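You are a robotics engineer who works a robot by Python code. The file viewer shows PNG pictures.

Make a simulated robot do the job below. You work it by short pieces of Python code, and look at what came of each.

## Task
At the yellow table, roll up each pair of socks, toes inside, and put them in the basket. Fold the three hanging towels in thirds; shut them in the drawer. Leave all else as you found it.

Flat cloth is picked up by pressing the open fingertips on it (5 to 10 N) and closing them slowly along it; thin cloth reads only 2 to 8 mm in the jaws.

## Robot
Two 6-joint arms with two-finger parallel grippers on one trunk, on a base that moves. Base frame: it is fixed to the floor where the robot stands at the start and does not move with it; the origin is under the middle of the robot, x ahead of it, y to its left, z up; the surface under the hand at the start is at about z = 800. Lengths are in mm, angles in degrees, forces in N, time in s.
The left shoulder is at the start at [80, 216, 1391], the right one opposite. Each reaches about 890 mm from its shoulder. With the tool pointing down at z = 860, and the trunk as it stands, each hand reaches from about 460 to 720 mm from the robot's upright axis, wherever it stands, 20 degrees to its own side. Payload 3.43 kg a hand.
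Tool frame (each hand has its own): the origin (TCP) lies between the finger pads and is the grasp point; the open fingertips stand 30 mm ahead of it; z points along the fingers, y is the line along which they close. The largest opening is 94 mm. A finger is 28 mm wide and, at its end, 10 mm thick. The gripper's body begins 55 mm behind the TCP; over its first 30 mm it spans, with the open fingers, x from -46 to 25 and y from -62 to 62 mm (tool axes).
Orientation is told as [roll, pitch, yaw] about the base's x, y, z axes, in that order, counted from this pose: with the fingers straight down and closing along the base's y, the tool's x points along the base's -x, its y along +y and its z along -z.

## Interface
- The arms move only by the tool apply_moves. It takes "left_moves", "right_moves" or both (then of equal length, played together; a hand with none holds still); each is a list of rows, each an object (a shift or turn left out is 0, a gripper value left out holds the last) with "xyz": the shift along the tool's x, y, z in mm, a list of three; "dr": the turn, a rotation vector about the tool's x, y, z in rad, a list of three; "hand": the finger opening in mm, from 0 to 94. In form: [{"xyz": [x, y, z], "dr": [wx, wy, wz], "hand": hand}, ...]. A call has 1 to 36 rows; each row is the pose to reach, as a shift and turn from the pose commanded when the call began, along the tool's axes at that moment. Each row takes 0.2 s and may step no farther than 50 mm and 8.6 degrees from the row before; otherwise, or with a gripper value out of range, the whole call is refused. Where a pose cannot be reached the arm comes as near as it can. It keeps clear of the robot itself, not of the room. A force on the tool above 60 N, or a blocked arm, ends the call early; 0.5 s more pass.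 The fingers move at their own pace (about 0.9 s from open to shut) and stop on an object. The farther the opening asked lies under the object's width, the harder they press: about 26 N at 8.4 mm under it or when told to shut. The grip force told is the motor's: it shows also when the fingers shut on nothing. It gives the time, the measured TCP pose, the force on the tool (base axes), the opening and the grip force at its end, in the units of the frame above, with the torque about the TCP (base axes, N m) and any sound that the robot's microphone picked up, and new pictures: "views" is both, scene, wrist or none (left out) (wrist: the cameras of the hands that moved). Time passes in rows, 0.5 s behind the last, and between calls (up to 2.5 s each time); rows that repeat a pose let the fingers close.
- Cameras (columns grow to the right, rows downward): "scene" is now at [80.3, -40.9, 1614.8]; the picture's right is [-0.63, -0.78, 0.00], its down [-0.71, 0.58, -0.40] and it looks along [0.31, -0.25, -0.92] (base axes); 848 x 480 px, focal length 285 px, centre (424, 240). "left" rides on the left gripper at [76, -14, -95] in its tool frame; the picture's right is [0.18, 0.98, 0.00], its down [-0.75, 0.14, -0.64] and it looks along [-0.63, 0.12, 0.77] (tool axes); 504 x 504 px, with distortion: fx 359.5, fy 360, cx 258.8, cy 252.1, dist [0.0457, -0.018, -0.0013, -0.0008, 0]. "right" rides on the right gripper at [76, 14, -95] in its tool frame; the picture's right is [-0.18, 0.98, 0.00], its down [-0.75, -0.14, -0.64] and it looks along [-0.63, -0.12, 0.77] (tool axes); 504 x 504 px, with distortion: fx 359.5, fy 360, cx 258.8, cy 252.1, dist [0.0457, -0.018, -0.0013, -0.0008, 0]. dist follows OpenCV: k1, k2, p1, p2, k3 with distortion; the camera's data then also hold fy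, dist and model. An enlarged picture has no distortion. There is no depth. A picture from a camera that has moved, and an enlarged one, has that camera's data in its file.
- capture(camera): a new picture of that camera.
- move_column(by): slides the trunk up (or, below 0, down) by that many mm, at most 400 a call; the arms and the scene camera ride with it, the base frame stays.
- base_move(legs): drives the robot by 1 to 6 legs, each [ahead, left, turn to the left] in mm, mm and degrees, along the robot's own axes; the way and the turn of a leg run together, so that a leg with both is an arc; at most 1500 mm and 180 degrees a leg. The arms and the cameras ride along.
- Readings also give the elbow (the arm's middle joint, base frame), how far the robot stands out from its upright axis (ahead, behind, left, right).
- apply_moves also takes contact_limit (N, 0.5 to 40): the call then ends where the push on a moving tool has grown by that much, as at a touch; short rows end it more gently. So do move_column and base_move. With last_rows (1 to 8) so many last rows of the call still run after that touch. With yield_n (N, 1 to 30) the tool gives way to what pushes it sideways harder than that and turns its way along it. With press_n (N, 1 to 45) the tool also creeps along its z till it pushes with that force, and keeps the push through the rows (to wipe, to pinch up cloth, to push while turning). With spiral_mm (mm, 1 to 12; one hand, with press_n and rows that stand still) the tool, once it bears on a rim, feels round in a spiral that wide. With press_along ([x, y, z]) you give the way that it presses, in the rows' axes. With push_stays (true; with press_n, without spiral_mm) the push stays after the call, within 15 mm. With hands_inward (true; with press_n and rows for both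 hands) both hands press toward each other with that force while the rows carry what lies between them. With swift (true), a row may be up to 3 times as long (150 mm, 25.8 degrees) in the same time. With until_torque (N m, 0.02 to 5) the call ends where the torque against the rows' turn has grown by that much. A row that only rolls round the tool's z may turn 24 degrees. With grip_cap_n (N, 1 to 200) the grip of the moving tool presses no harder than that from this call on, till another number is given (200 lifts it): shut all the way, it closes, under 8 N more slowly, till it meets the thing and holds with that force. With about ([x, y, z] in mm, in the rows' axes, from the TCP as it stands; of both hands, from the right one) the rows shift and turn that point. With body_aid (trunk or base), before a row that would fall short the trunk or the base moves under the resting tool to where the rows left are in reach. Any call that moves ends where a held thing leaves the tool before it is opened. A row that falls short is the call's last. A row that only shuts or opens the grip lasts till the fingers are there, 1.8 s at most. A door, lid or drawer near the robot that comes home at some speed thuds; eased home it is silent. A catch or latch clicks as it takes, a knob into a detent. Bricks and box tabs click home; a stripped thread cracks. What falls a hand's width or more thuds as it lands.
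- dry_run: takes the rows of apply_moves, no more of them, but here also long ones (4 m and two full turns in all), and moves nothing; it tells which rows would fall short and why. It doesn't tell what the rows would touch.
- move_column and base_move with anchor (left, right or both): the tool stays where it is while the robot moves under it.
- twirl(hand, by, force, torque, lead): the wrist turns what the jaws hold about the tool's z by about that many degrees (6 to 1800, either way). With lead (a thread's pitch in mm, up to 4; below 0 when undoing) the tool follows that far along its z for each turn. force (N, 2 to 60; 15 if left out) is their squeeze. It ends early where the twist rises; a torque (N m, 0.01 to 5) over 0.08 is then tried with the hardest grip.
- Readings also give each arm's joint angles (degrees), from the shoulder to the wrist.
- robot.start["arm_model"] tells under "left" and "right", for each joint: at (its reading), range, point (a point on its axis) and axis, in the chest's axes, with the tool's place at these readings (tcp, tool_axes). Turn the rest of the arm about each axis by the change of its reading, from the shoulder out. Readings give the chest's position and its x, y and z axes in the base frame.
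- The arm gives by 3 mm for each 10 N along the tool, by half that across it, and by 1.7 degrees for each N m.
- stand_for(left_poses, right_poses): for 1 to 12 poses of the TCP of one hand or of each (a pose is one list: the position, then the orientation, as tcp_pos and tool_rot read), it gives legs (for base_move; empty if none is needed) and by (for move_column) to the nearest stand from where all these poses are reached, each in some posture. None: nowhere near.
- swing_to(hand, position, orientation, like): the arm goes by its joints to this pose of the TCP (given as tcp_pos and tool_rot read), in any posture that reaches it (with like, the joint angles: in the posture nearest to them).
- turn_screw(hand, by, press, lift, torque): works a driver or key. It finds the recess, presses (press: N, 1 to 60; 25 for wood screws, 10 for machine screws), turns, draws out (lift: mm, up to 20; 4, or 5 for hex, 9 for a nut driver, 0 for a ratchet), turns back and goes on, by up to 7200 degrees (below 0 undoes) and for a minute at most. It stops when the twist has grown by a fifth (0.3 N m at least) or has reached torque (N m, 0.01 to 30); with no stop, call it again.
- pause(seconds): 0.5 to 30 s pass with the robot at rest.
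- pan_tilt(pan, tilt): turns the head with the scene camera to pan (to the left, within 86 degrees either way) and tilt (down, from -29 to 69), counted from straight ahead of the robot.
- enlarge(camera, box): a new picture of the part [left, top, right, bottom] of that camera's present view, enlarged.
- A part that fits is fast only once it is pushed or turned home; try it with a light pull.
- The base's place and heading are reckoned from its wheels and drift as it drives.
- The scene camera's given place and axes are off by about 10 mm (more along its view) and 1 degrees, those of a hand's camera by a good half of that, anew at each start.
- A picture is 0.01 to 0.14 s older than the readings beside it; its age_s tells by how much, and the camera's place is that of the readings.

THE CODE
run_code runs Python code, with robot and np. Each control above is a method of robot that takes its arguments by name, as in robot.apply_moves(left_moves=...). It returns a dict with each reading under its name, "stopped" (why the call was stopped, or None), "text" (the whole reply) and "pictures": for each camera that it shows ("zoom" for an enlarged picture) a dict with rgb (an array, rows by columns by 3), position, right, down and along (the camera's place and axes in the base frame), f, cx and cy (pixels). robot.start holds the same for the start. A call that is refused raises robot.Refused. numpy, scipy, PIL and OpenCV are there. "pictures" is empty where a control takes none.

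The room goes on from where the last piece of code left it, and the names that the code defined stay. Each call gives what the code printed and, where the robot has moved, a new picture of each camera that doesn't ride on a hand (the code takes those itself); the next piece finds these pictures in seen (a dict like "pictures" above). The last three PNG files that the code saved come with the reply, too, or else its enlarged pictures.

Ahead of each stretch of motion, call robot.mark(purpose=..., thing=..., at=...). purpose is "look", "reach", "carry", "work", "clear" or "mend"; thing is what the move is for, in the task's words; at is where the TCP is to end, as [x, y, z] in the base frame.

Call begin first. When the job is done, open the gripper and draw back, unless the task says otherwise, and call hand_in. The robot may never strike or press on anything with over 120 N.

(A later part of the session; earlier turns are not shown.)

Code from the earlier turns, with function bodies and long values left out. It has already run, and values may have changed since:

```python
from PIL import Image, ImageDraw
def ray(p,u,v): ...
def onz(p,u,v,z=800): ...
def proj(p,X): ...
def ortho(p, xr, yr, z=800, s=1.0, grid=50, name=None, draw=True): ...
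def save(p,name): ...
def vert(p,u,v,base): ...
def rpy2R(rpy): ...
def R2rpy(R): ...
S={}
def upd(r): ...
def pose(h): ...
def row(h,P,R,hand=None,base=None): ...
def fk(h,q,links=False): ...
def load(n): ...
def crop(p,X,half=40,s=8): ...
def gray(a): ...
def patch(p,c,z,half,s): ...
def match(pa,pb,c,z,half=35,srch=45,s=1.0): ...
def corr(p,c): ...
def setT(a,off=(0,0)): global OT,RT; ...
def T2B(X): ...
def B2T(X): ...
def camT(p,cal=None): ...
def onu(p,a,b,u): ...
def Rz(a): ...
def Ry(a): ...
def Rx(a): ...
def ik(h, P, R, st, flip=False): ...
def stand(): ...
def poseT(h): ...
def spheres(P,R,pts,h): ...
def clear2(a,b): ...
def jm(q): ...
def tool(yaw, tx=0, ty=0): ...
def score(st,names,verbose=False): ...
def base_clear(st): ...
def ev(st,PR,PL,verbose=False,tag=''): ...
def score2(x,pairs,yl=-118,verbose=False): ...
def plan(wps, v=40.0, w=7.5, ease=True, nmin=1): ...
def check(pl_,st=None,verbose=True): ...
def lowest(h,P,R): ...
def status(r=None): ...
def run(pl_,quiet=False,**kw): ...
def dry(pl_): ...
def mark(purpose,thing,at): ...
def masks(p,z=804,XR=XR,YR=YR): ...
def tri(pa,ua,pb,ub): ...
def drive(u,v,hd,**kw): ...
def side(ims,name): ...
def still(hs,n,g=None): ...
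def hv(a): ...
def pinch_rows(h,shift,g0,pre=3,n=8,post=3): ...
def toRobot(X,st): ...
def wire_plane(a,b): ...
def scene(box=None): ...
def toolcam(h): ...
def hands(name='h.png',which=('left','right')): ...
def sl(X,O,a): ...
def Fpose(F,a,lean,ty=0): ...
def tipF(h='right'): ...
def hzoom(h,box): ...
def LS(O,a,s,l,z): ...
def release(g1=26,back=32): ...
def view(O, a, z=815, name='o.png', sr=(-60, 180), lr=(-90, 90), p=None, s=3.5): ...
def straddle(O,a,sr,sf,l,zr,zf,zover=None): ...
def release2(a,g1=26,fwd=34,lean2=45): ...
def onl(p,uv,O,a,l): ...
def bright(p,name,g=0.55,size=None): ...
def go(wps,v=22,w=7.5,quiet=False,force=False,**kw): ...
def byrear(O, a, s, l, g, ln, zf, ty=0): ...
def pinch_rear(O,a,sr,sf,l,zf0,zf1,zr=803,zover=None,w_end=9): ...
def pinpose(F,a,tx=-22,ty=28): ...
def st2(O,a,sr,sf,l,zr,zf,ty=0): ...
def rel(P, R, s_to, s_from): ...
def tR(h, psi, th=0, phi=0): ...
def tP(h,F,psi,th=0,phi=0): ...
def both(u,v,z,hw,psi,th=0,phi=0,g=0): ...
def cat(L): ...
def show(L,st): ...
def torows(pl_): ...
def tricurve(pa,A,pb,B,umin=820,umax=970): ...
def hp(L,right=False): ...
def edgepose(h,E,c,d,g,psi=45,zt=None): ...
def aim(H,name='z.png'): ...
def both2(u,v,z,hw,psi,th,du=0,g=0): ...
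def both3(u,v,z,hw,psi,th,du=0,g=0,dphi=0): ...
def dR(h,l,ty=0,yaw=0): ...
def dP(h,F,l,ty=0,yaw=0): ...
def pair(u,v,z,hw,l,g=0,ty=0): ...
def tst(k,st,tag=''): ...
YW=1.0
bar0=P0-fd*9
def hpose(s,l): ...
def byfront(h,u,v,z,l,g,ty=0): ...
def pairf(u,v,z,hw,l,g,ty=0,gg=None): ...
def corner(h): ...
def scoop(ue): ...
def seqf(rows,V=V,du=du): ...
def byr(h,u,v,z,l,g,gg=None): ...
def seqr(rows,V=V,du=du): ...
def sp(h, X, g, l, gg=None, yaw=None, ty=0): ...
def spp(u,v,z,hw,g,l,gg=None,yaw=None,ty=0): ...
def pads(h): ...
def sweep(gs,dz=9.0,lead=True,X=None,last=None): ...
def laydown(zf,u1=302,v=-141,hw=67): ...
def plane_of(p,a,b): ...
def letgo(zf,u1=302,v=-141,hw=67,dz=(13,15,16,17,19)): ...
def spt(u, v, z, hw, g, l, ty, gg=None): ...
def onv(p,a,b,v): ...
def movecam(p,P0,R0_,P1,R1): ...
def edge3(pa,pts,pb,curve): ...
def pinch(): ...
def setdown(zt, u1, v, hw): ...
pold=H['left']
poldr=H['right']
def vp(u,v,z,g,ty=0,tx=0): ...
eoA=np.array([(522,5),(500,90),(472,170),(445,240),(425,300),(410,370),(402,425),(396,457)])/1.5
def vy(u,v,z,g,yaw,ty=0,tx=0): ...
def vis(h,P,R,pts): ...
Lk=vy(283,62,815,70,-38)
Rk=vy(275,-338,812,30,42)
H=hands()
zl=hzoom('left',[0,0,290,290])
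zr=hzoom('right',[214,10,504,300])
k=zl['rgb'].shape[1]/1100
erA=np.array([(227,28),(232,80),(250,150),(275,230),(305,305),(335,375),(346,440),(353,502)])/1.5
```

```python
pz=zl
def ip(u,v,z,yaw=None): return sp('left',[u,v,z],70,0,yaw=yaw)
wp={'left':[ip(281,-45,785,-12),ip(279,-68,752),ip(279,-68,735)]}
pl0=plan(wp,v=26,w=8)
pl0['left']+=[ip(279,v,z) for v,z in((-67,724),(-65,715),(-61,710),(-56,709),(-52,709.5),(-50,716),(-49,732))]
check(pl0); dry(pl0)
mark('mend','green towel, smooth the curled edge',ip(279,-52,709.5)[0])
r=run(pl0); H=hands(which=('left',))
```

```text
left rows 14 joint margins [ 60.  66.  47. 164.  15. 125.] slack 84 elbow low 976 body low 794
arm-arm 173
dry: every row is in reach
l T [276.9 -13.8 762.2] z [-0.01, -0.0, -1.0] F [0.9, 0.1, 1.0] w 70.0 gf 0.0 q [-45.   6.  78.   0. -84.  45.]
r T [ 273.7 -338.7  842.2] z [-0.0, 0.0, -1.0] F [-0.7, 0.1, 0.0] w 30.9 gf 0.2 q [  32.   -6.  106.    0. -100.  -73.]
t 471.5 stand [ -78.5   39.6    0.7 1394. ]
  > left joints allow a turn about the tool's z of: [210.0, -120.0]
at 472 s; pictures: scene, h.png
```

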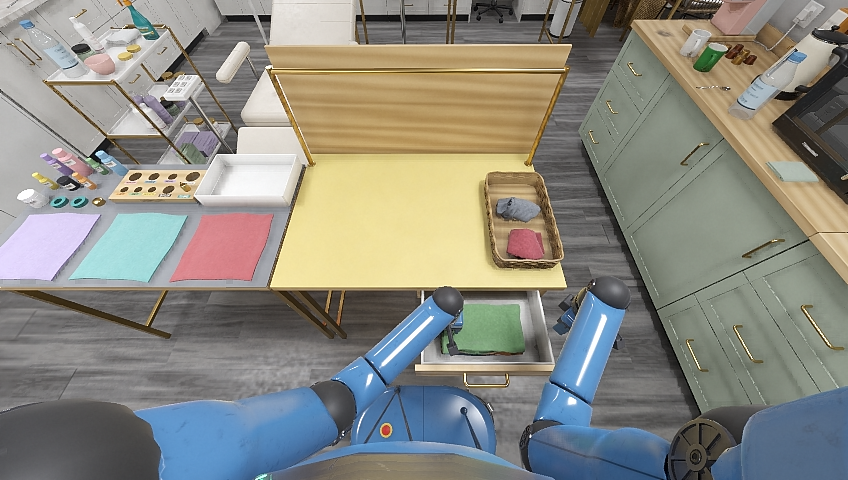

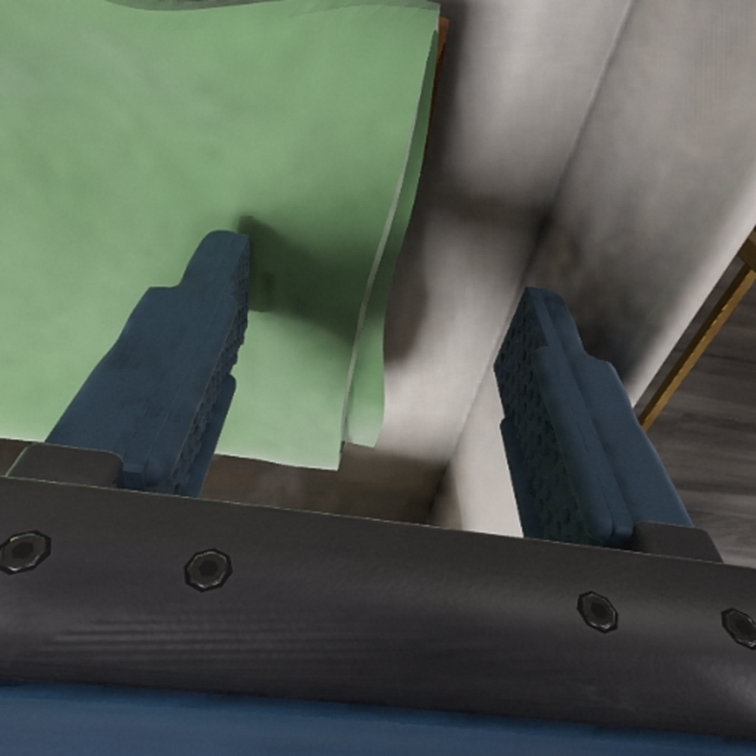

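```python
pold=H['left']
def push(u,z,ty,v=-140,g=30):
    # far lower corner of the fingertips at (u,z)
    t=np.radians(ty); X=np.array([u-14*np.cos(t),v-(u-155)*-np.tan(np.radians(1.0)),z-14*np.sin(t)]); return vy(*X,g,YW,ty)
st=stand()
for kk in(push(140,800,8),push(142,742,8),push(270,742,20),push(388,742,32)): tst({'right':kk},st)
wp={'left':[vy(277,-13,765,70,YW),vy(278,25,803,70,YW),vy(280,85,818,70,YW)],'right':[vy(235,-275,812,30,28,2),vy(175,-195,808,30,12,5),push(140,797,8)]}
pl0=plan(wp,v=30,w=8); check(pl0); dry(pl0)
print(robot.dry_run(**torows({'right':[push(140,797,8),push(142,742,8),push(270,742,20),push(388,742,32)]}))['text'][:400])
```

```text
r q[-20. -42. 126.  -3. -76.  20.] sl 308 elbow [-123. -291. 1101.] 
 r q[-20. -39. 114.  -3. -68.  20.] sl 251 elbow [-108. -284. 1090.] 
 r q[-11. -27. 106.  -4. -60.  12.] sl 213 elbow [ -47. -240. 1054.] 
 r q[ -8. -14.  93.  -5. -47.  10.] sl 159 elbow [  27. -223. 1034.] 
left rows 10 joint margins [ 62.  62.  42. 164.  14. 127.] slack 112 elbow low 975 body low 824
right rows 10 joint margins [ 76.  24.  21. 161.  15. 103.] slack 224 elbow low 975 body low 875
arm-arm 110
dry: every row is in reach
right hand would fall short: row 1, 2, 3 (row 1: the arm would meet the robot's body; short by 163.0 mm and 27.0 degrees; another posture of the arm reaches the last pose; with body_aid the robot looks for a place from which the rows are in reach)
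at 472 s; pictures: scene
```

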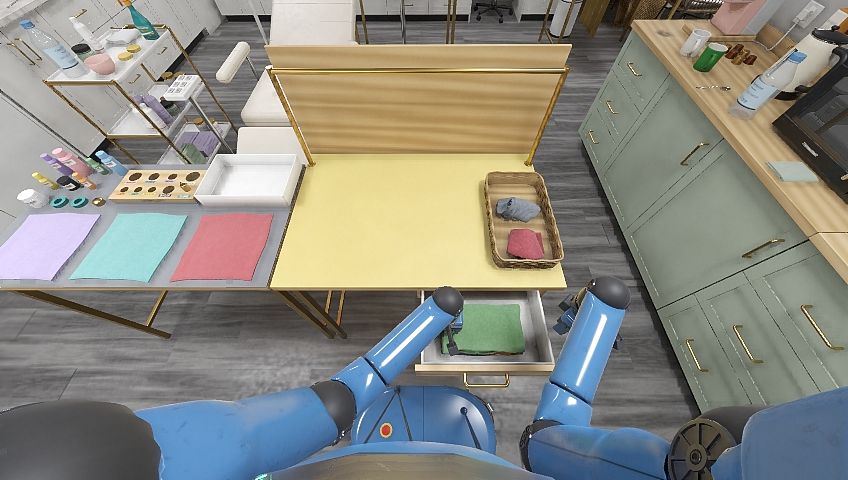

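```python
PUSH=[push(u,z,ty) for u,z,ty in((141,775,8),(143,752,8),(147,743,8),(154,742,8),(163,742,9),(177,742,10),(197,742,12),(220,742,14.5),(244,742,17),(268,742,19.5),(292,742,22),(314,742,24),(333,742,26),(348,742,27.5),(359,742,28.5),(366,742,29))]
full={'right':pl0['right']+PUSH+[push(392,742,30)]}
print(len(full['right'])); check(full); dry(full)
```

```text
27
right rows 27 joint margins [ 76.  24.  21. 159.  15. 103.] slack 158 elbow low 975 body low 783
arm-arm -21
dry: every row is in reach
at 472 s; pictures: scene
```

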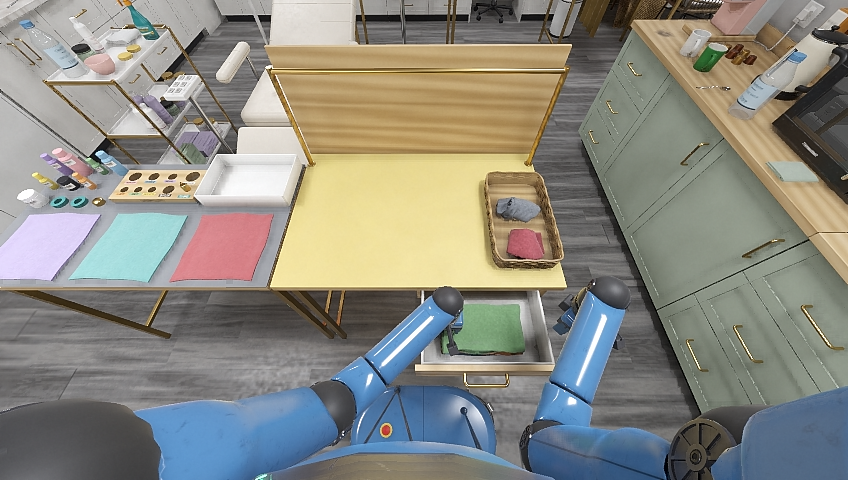

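```python
mark('reach','drawer front',push(147,743,8)[0])
r=run(pl0); H=hands()
zl=hzoom('left',[0,0,220,220]); bright(zl,'z.png',0.7,(1000,1000))
zs3=scene([420,280,550,380]); ortho(zs3,(140,400),(-330,40),z=720,s=3.5,grid=20,name='o2.png')
```

```text
l T [280.   85.3 847.8] z [0.0, -0.0, -1.0] F [1.5, 0.3, 1.7] w 70.0 gf 0.1 q [ -32.   -4.  105.    0. -101.   32.]
r T [ 121.8 -140.9  823.4] z [0.15, -0.01, -0.99] F [0.4, 0.7, -0.3] w 30.9 gf 0.1 q [-22. -42. 125.  -4. -76.  22.]
t 474.0 stand [ -78.1   39.1    0.7 1394. ]
  > left joints allow a turn about the tool's z of: [200.0, -140.0]
  > right joints allow a turn about the tool's z of: [150.0, -190.0]
at 474 s; pictures: scene, h.png, z.png, o2.png
```

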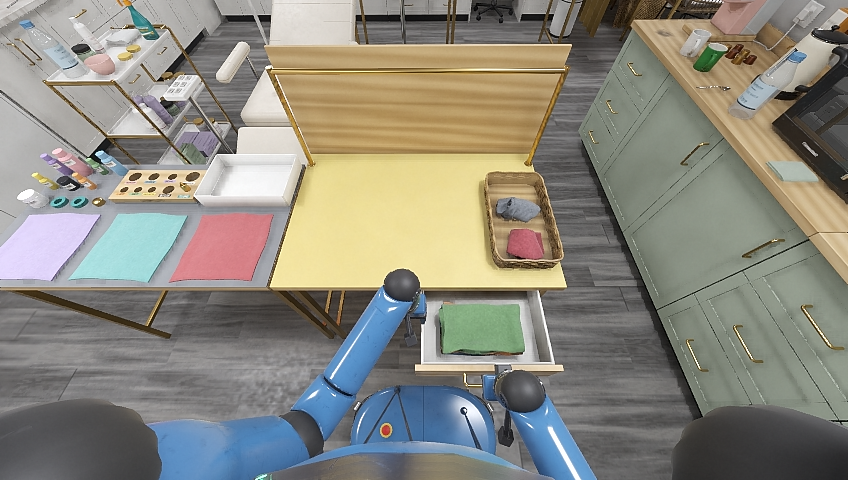

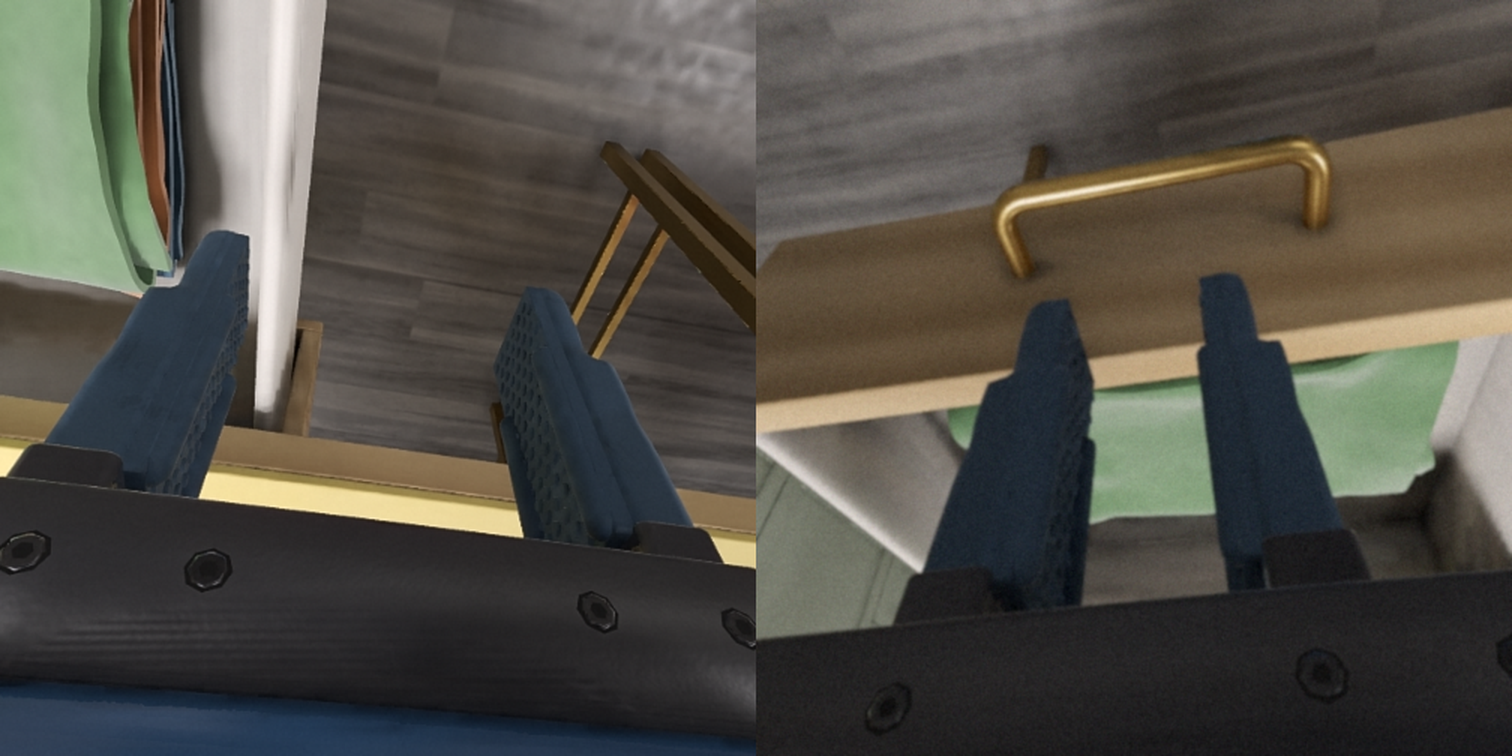

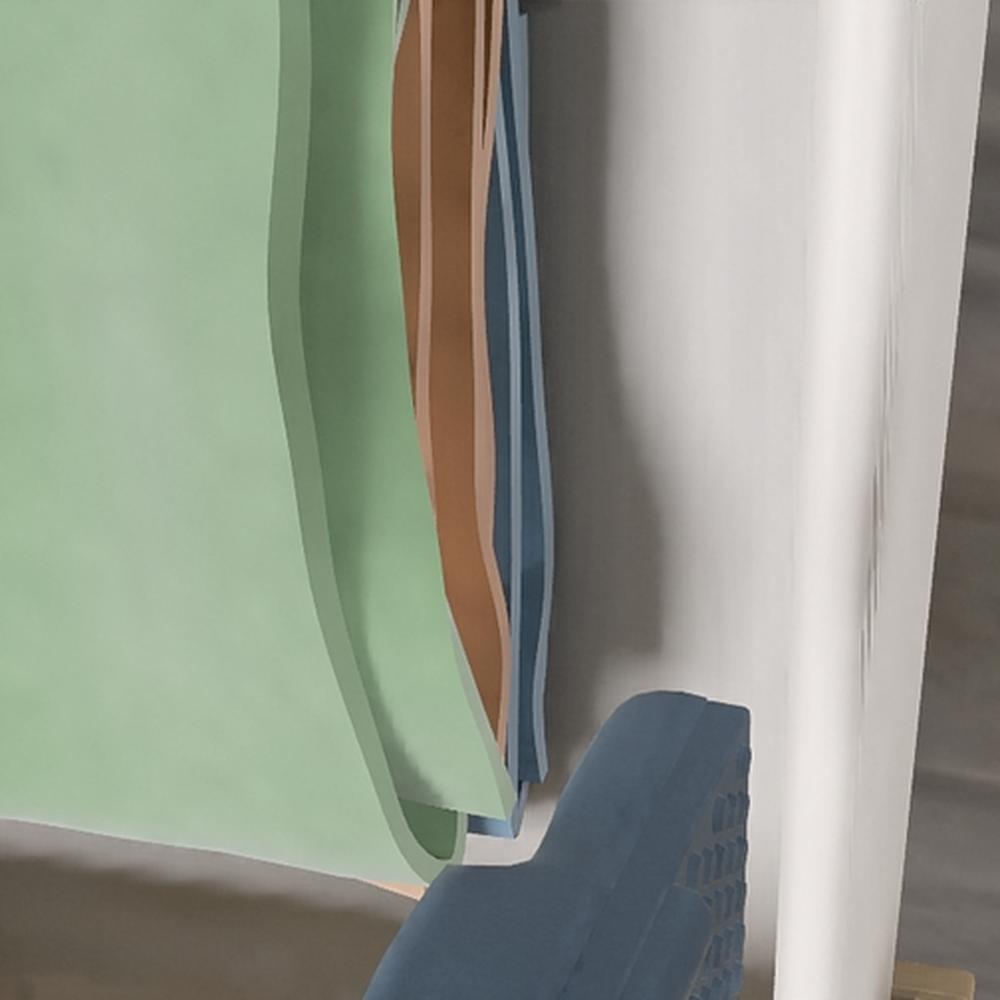

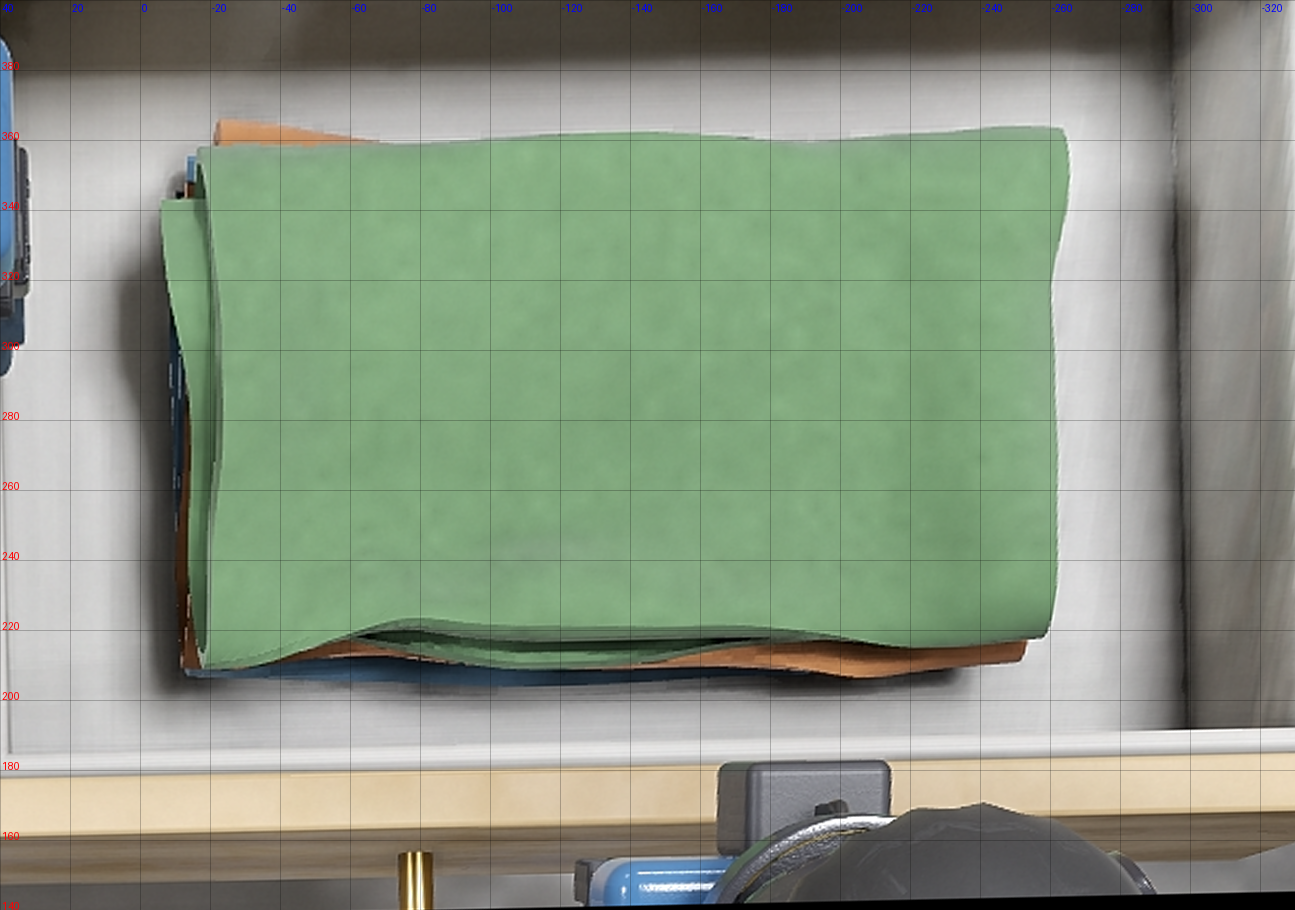

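```python
k=zl['rgb'].shape[1]/1000
eoA=np.array([(438,15),(424,90),(405,170),(382,250),(360,320),(348,390),(343,440),(337,468)])/1.5
for x in edge3(zl,np.array([(282,5),(278,120),(268,280),(285,450),(320,630),(370,790)])*k,pold,eoA): print([float(a) for a in x])
pr_=H['right']
print('panel top front edge',[onz(pr_,a/1.5,b/1.5,768).round(0).tolist() for a,b in((20,403),(380,346),(700,290))])
print('posts',[onz(pr_,a/1.5,b/1.5,713).round(0).tolist() for a,b in((268,273),(560,224))])
print(pads('right'),S['right_ft_force'])
```

```text
[244.2, -16.3, 731.8, 0.06]
[254.5, -17.2, 734.0, 0.06]
[269.9, -18.7, 737.6, 0.06]
[288.6, -19.1, 737.9, 0.02]
[311.1, -17.8, 737.3, 0.0]
[336.6, -15.9, 732.2, 0.13]
panel top front edge [[160.0, -281.0, 768.0], [155.0, -148.0, 768.0], [149.0, -49.0, 768.0]]
posts [[157.0, -195.0, 713.0], [155.0, -77.0, 713.0]]
([125.9, -125.7, 793.6], [126.4, -156.6, 793.9], [126.6, -166.5, 793.9]) [0.4, 0.7, -0.3]
at 474 s; pictures: none, as the robot has not moved
```

```python
mark('work','drawer, shut',push(386,742,30)[0])
L={'right':PUSH}; check(L); dry(L)
r=run(L,quiet=True); print(r['text'][:50]); status(r); H=hands()
```

```text
right rows 16 joint margins [ 87.  25.  26. 159.  42. 151.] slack 171 elbow low 981 body low 786
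arm-arm 100
dry: every row is in reach
time_s: 477.6
left_tcp_pos: [292.6, 14.5, 848.0]
l
l T [280.4  84.9 848. ] z [0.0, -0.0, -1.0] F [1.2, -0.2, 2.6] w 70.0 gf 0.0 q [ -32.   -4.  105.    0. -101.   32.]
r T [ 338.8 -135.5  760.9] z [0.48, 0.01, -0.88] F [-4.2, 0.7, 1.9] w 30.9 gf 0.0 q [ -8. -16.  96.  -5. -51.  10.]
t 477.6 stand [ -78.6   39.5    0.7 1394. ]
  > right joints allow a turn about the tool's z of: [160.0, -180.0]
at 478 s; pictures: scene, h.png
```

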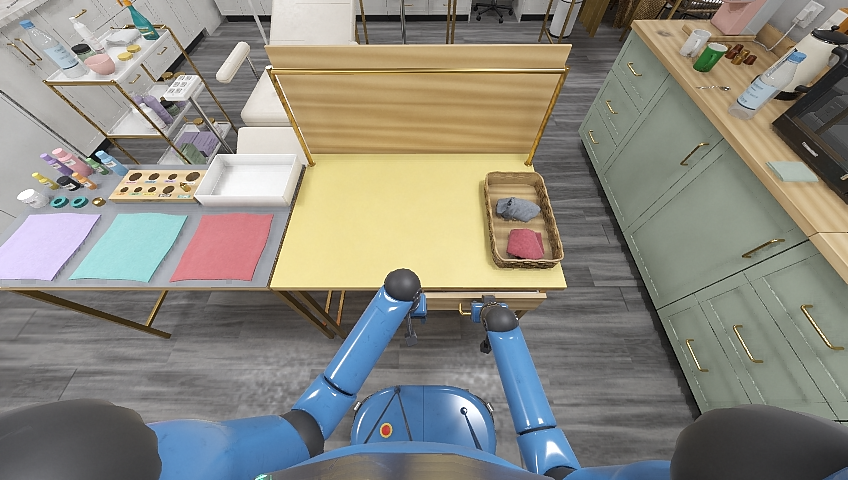

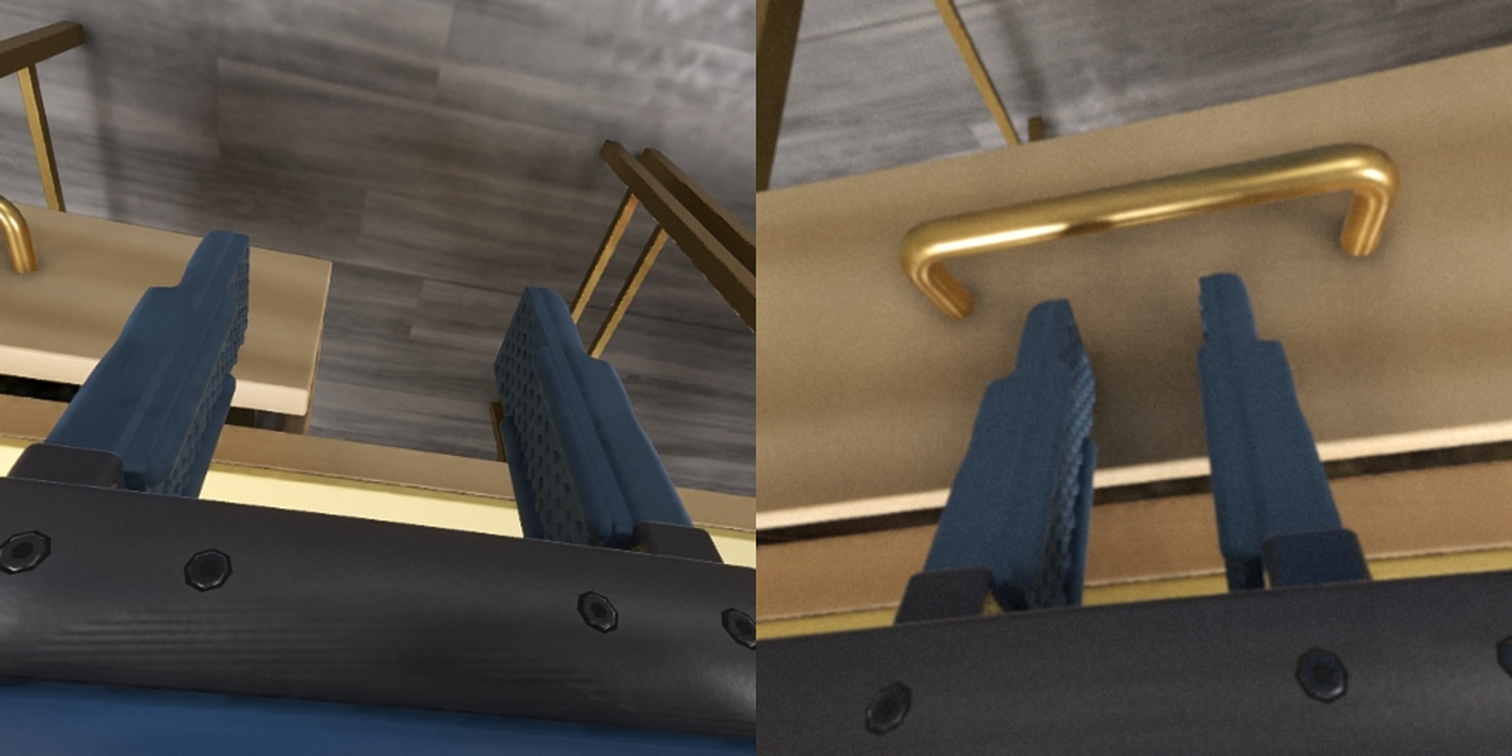

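```python
L={'right':[push(u,742,29.5) for u in(370,374,378,381,384,386,388,390,392,394)]}
r=run(L,contact_limit=9); print([l for l in r['text'].split('\n') if 'sound' in l.lower() or 'stop' in l.lower()])
P,R=poseT('right'); print('corner',(P+30*R[:,2]-14*R[:,0]).round(1))
H=hands()
```

```text
l T [279.6  84.9 848.3] z [0.0, -0.0, -1.0] F [1.5, -0.3, 2.1] w 70.0 gf 0.1 q [ -32.   -4.  105.    0. -101.   32.]
r T [ 364.5 -135.6  761.2] z [0.49, 0.01, -0.87] F [-7.2, 3.7, 1.0] w 30.9 gf 0.0 q [ -7. -13.  92.  -4. -51.   9.]
t 479.9 stand [ -80.    39.6    0.7 1394. ]
  > right joints allow a turn about the tool's z of: [160.0, -180.0]
  > heard: thud
[]
corner [ 391.4 -135.   741.9]
at 480 s; pictures: scene, h.png
```

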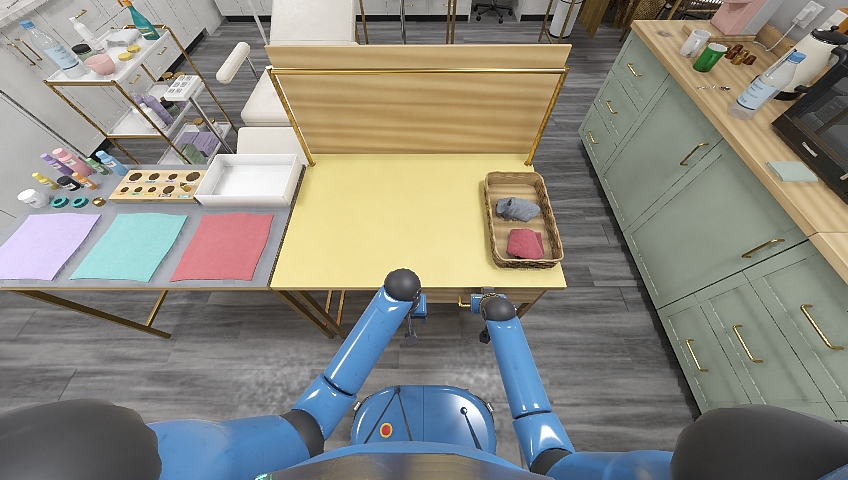

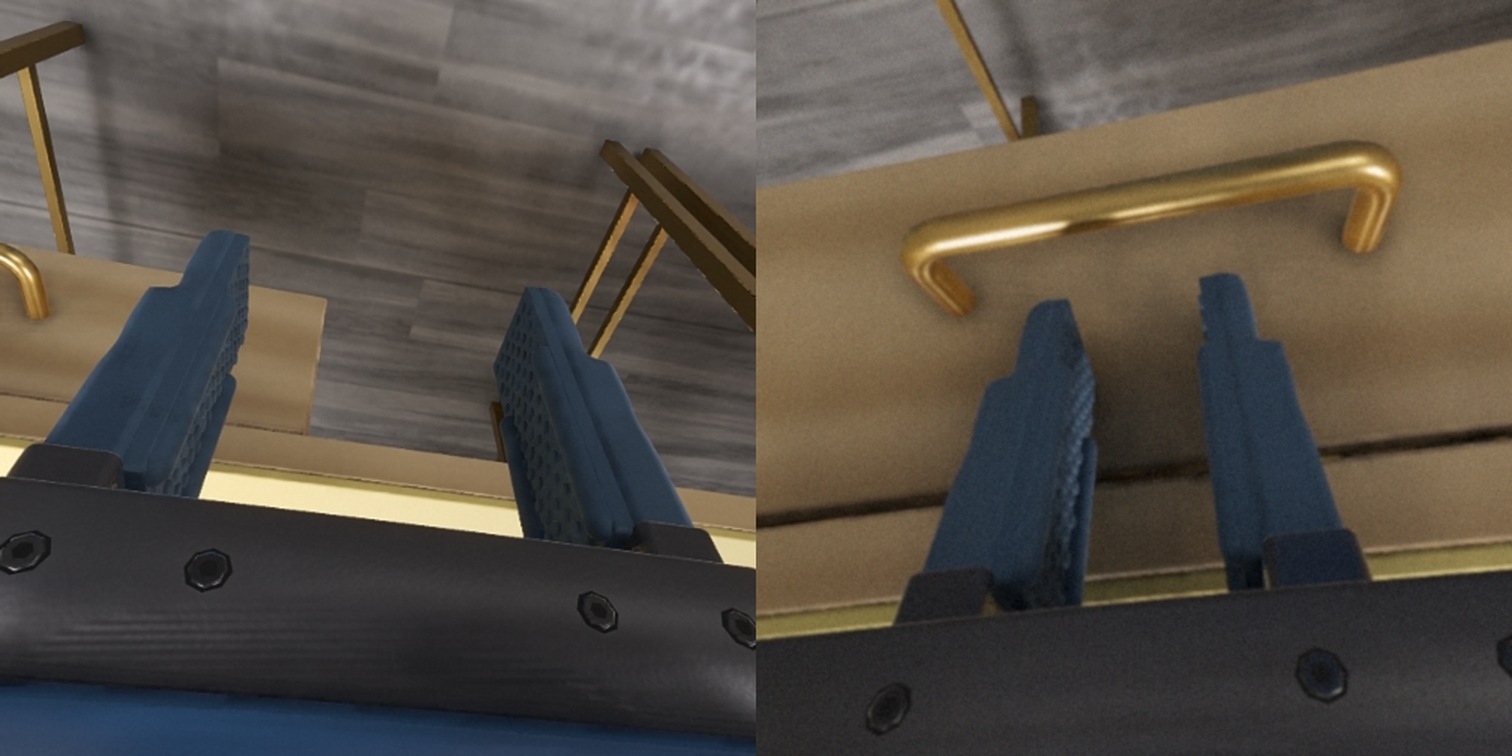

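```python
wp={'right':[push(372,746,29),vy(315,-155,785,55,YW,22),vy(275,-185,850,80,YW,12)],'left':[vy(279,88,822,70,YW,1),vy(277,115,835,74,YW,6),vy(272,160,855,80,YW,12)]}
mark('clear','drawer',wp['right'][-1][0])
r=go(wp,v=26); H=hands()
zs3=scene([400,270,580,340]); Image.fromarray(zs3['rgb']).resize((1400,792),Image.LANCZOS).save('z2.png')
zb=scene([475,165,575,275]); Image.fromarray(zb['rgb']).resize((1400,792),Image.LANCZOS).save('z3.png')
```

```text
l T [266.4 159.9 884.2] z [0.21, 0.0, -0.98] F [-0.6, -0.9, 0.7] w 79.9 gf 0.0 q [-24. -17. 122.  -5. -94.  24.]
r T [ 271.1 -184.5  878.3] z [0.22, 0.01, -0.98] F [0.7, 1.4, 0.1] w 79.8 gf 0.1 q [  4. -21. 124.   1. -91.  -4.]
t 482.5 stand [ -78.4   39.4    0.7 1394. ]
  > left joints allow a turn about the tool's z of: [190.0, -140.0]
  > right joints allow a turn about the tool's z of: [170.0, -160.0]
at 483 s; pictures: scene, h.png, z2.png, z3.png
```

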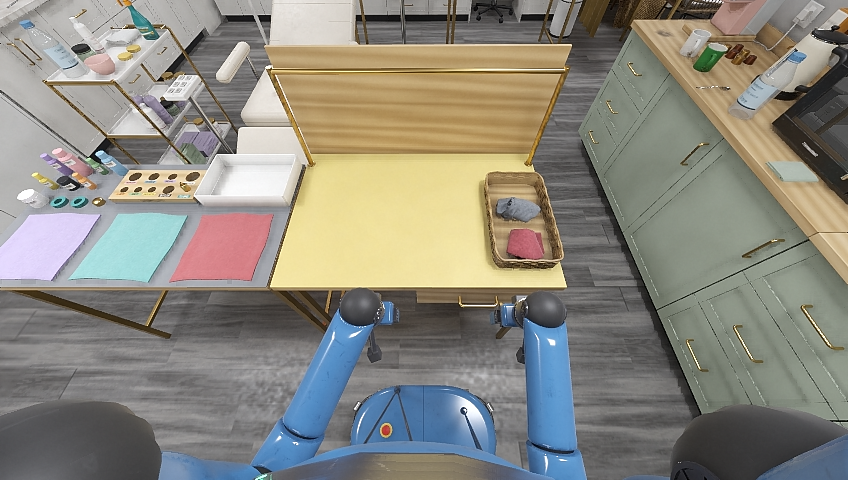

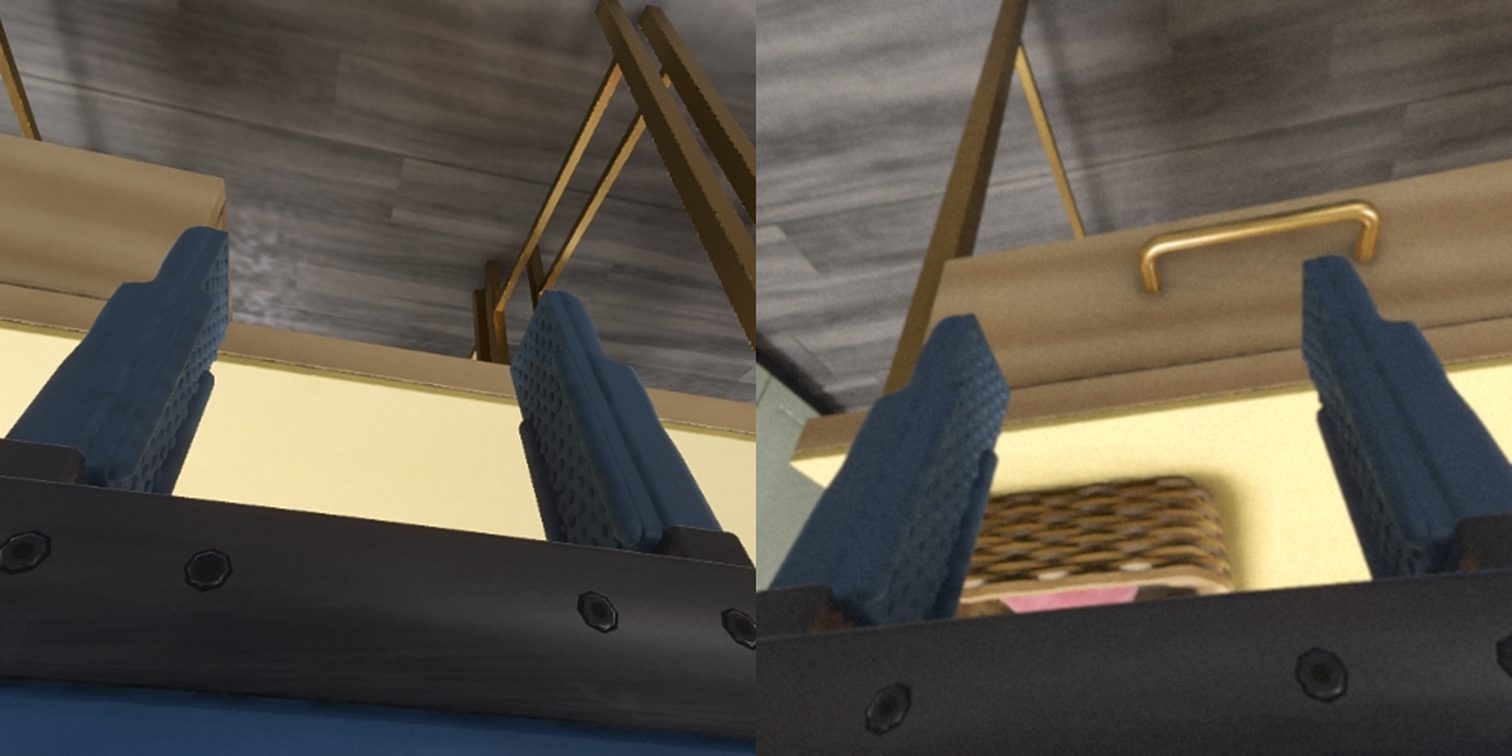

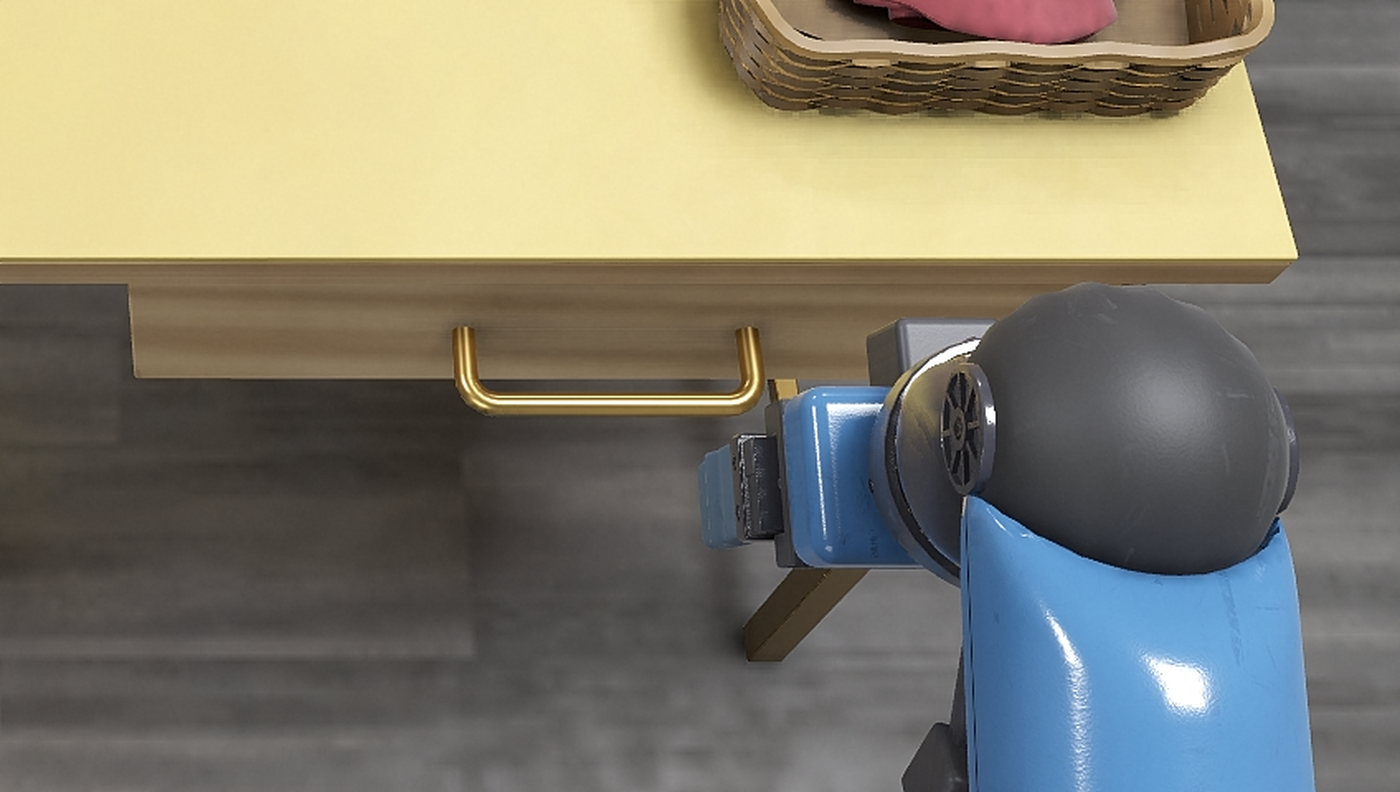

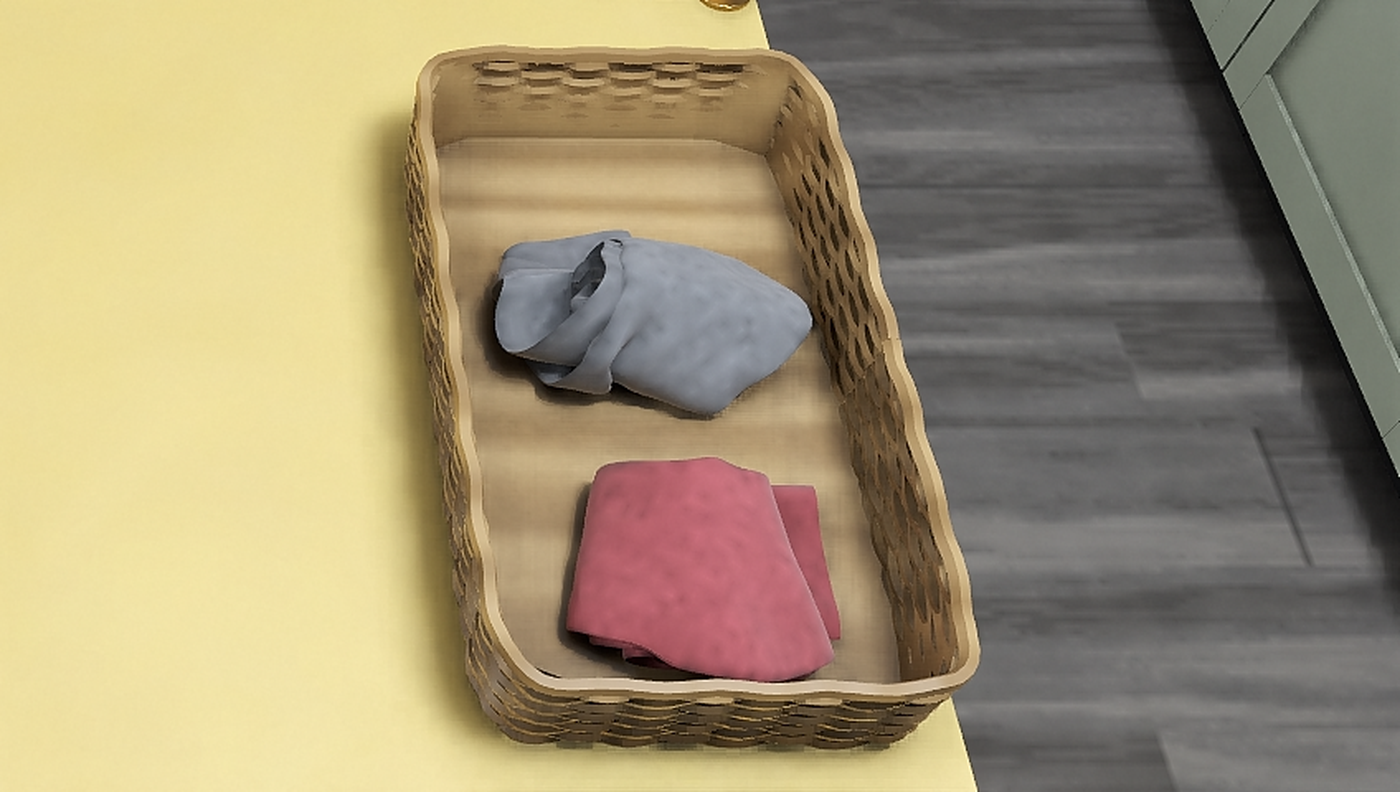

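```python
k=zs3['rgb'].shape[1]/1400
print('bar',onz(zs3,612*k,404*k,713).round(1),'edge',onz(zs3,612*k,259*k,800).round(1),'first bar',bar0)
p0=robot.start['pictures']['scene']; Image.fromarray(p0['rgb']).resize((1400,792),Image.LANCZOS).save('s0.png')
zn=scene([0,120,330,310]); Image.fromarray(zn['rgb']).resize((1400,792),Image.LANCZOS).save('s1.png')
```

```text
bar [ 356.7 -135.4  713. ] edge [ 385.4 -123.3  800. ] first bar [ 356.5 -136.7  711. ]
at 483 s; pictures: s0.png, s1.png
```

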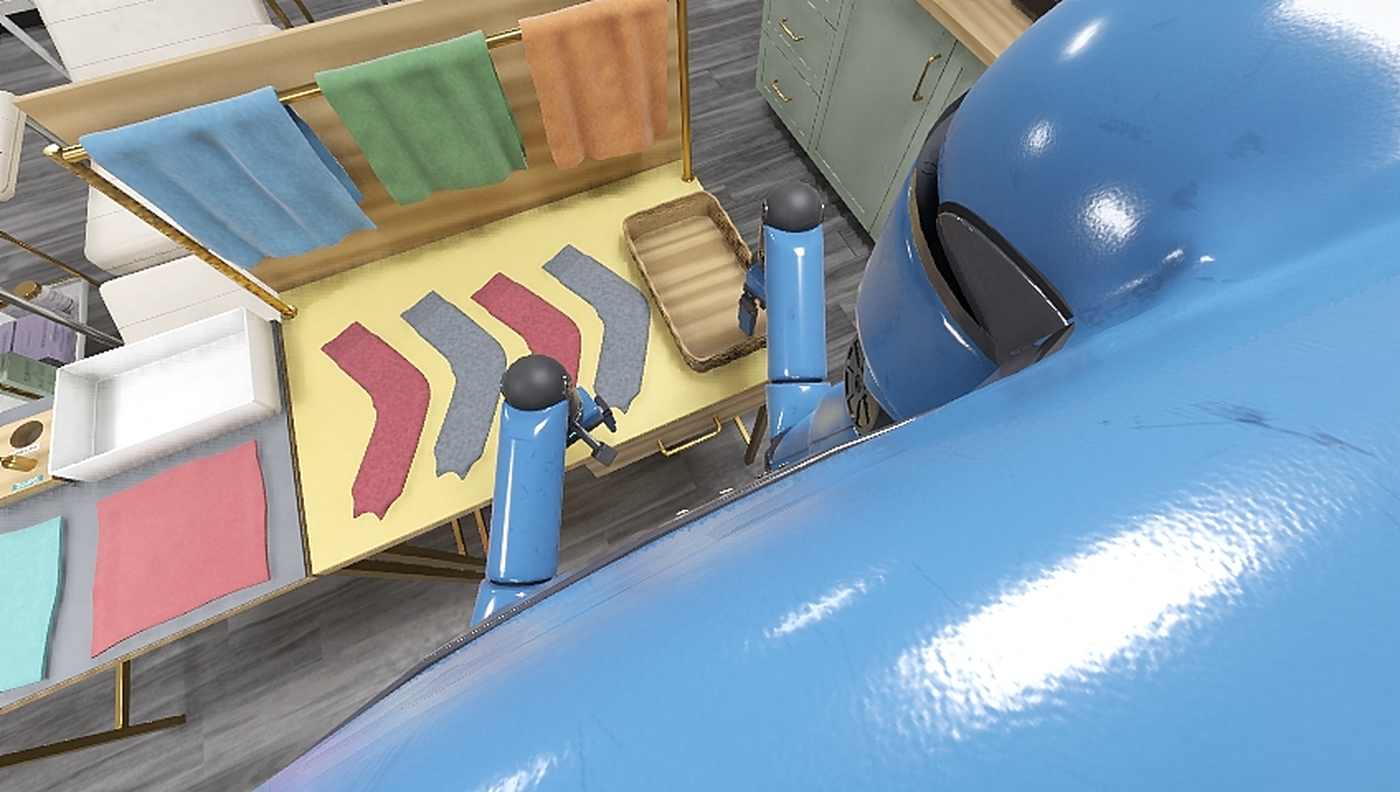

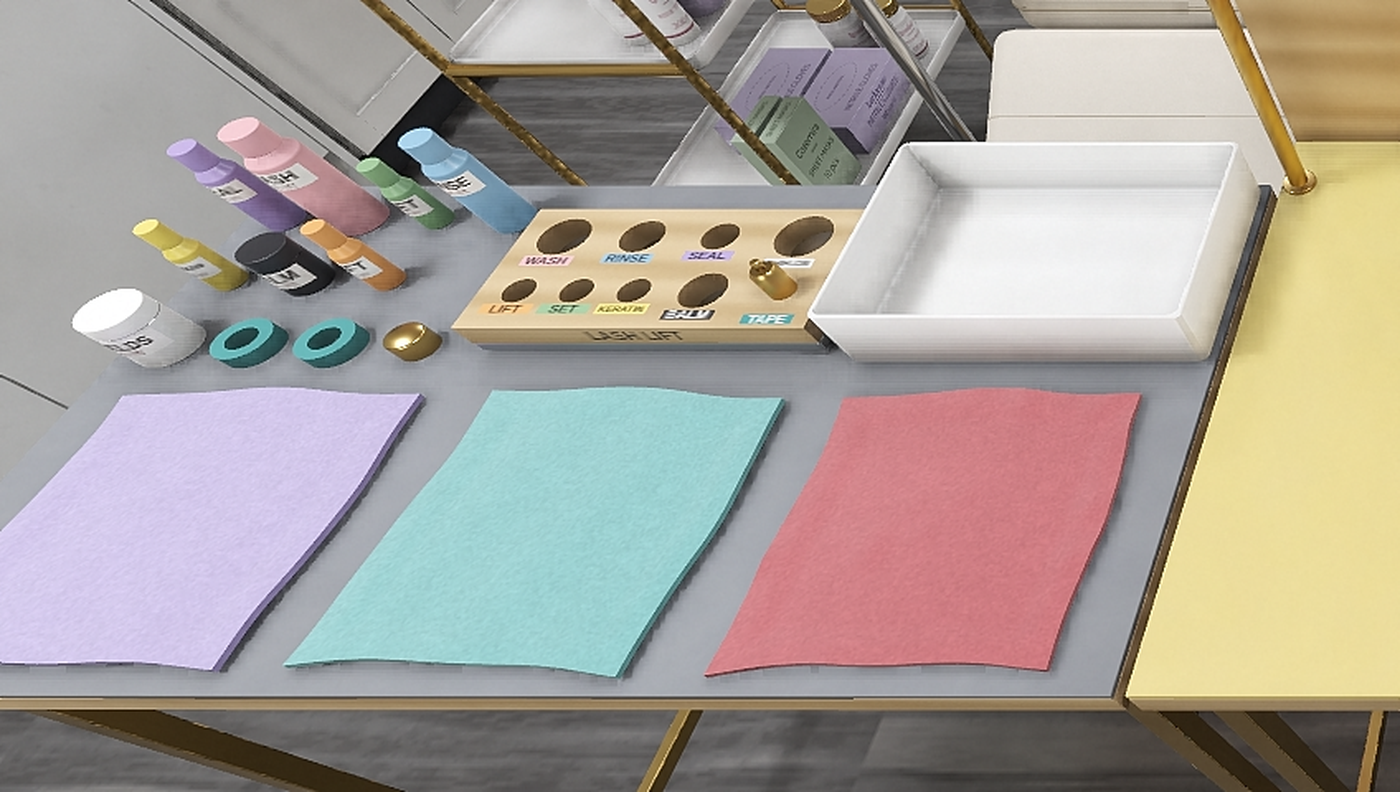

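Request:
hand_in()

```text
Handed in.
```

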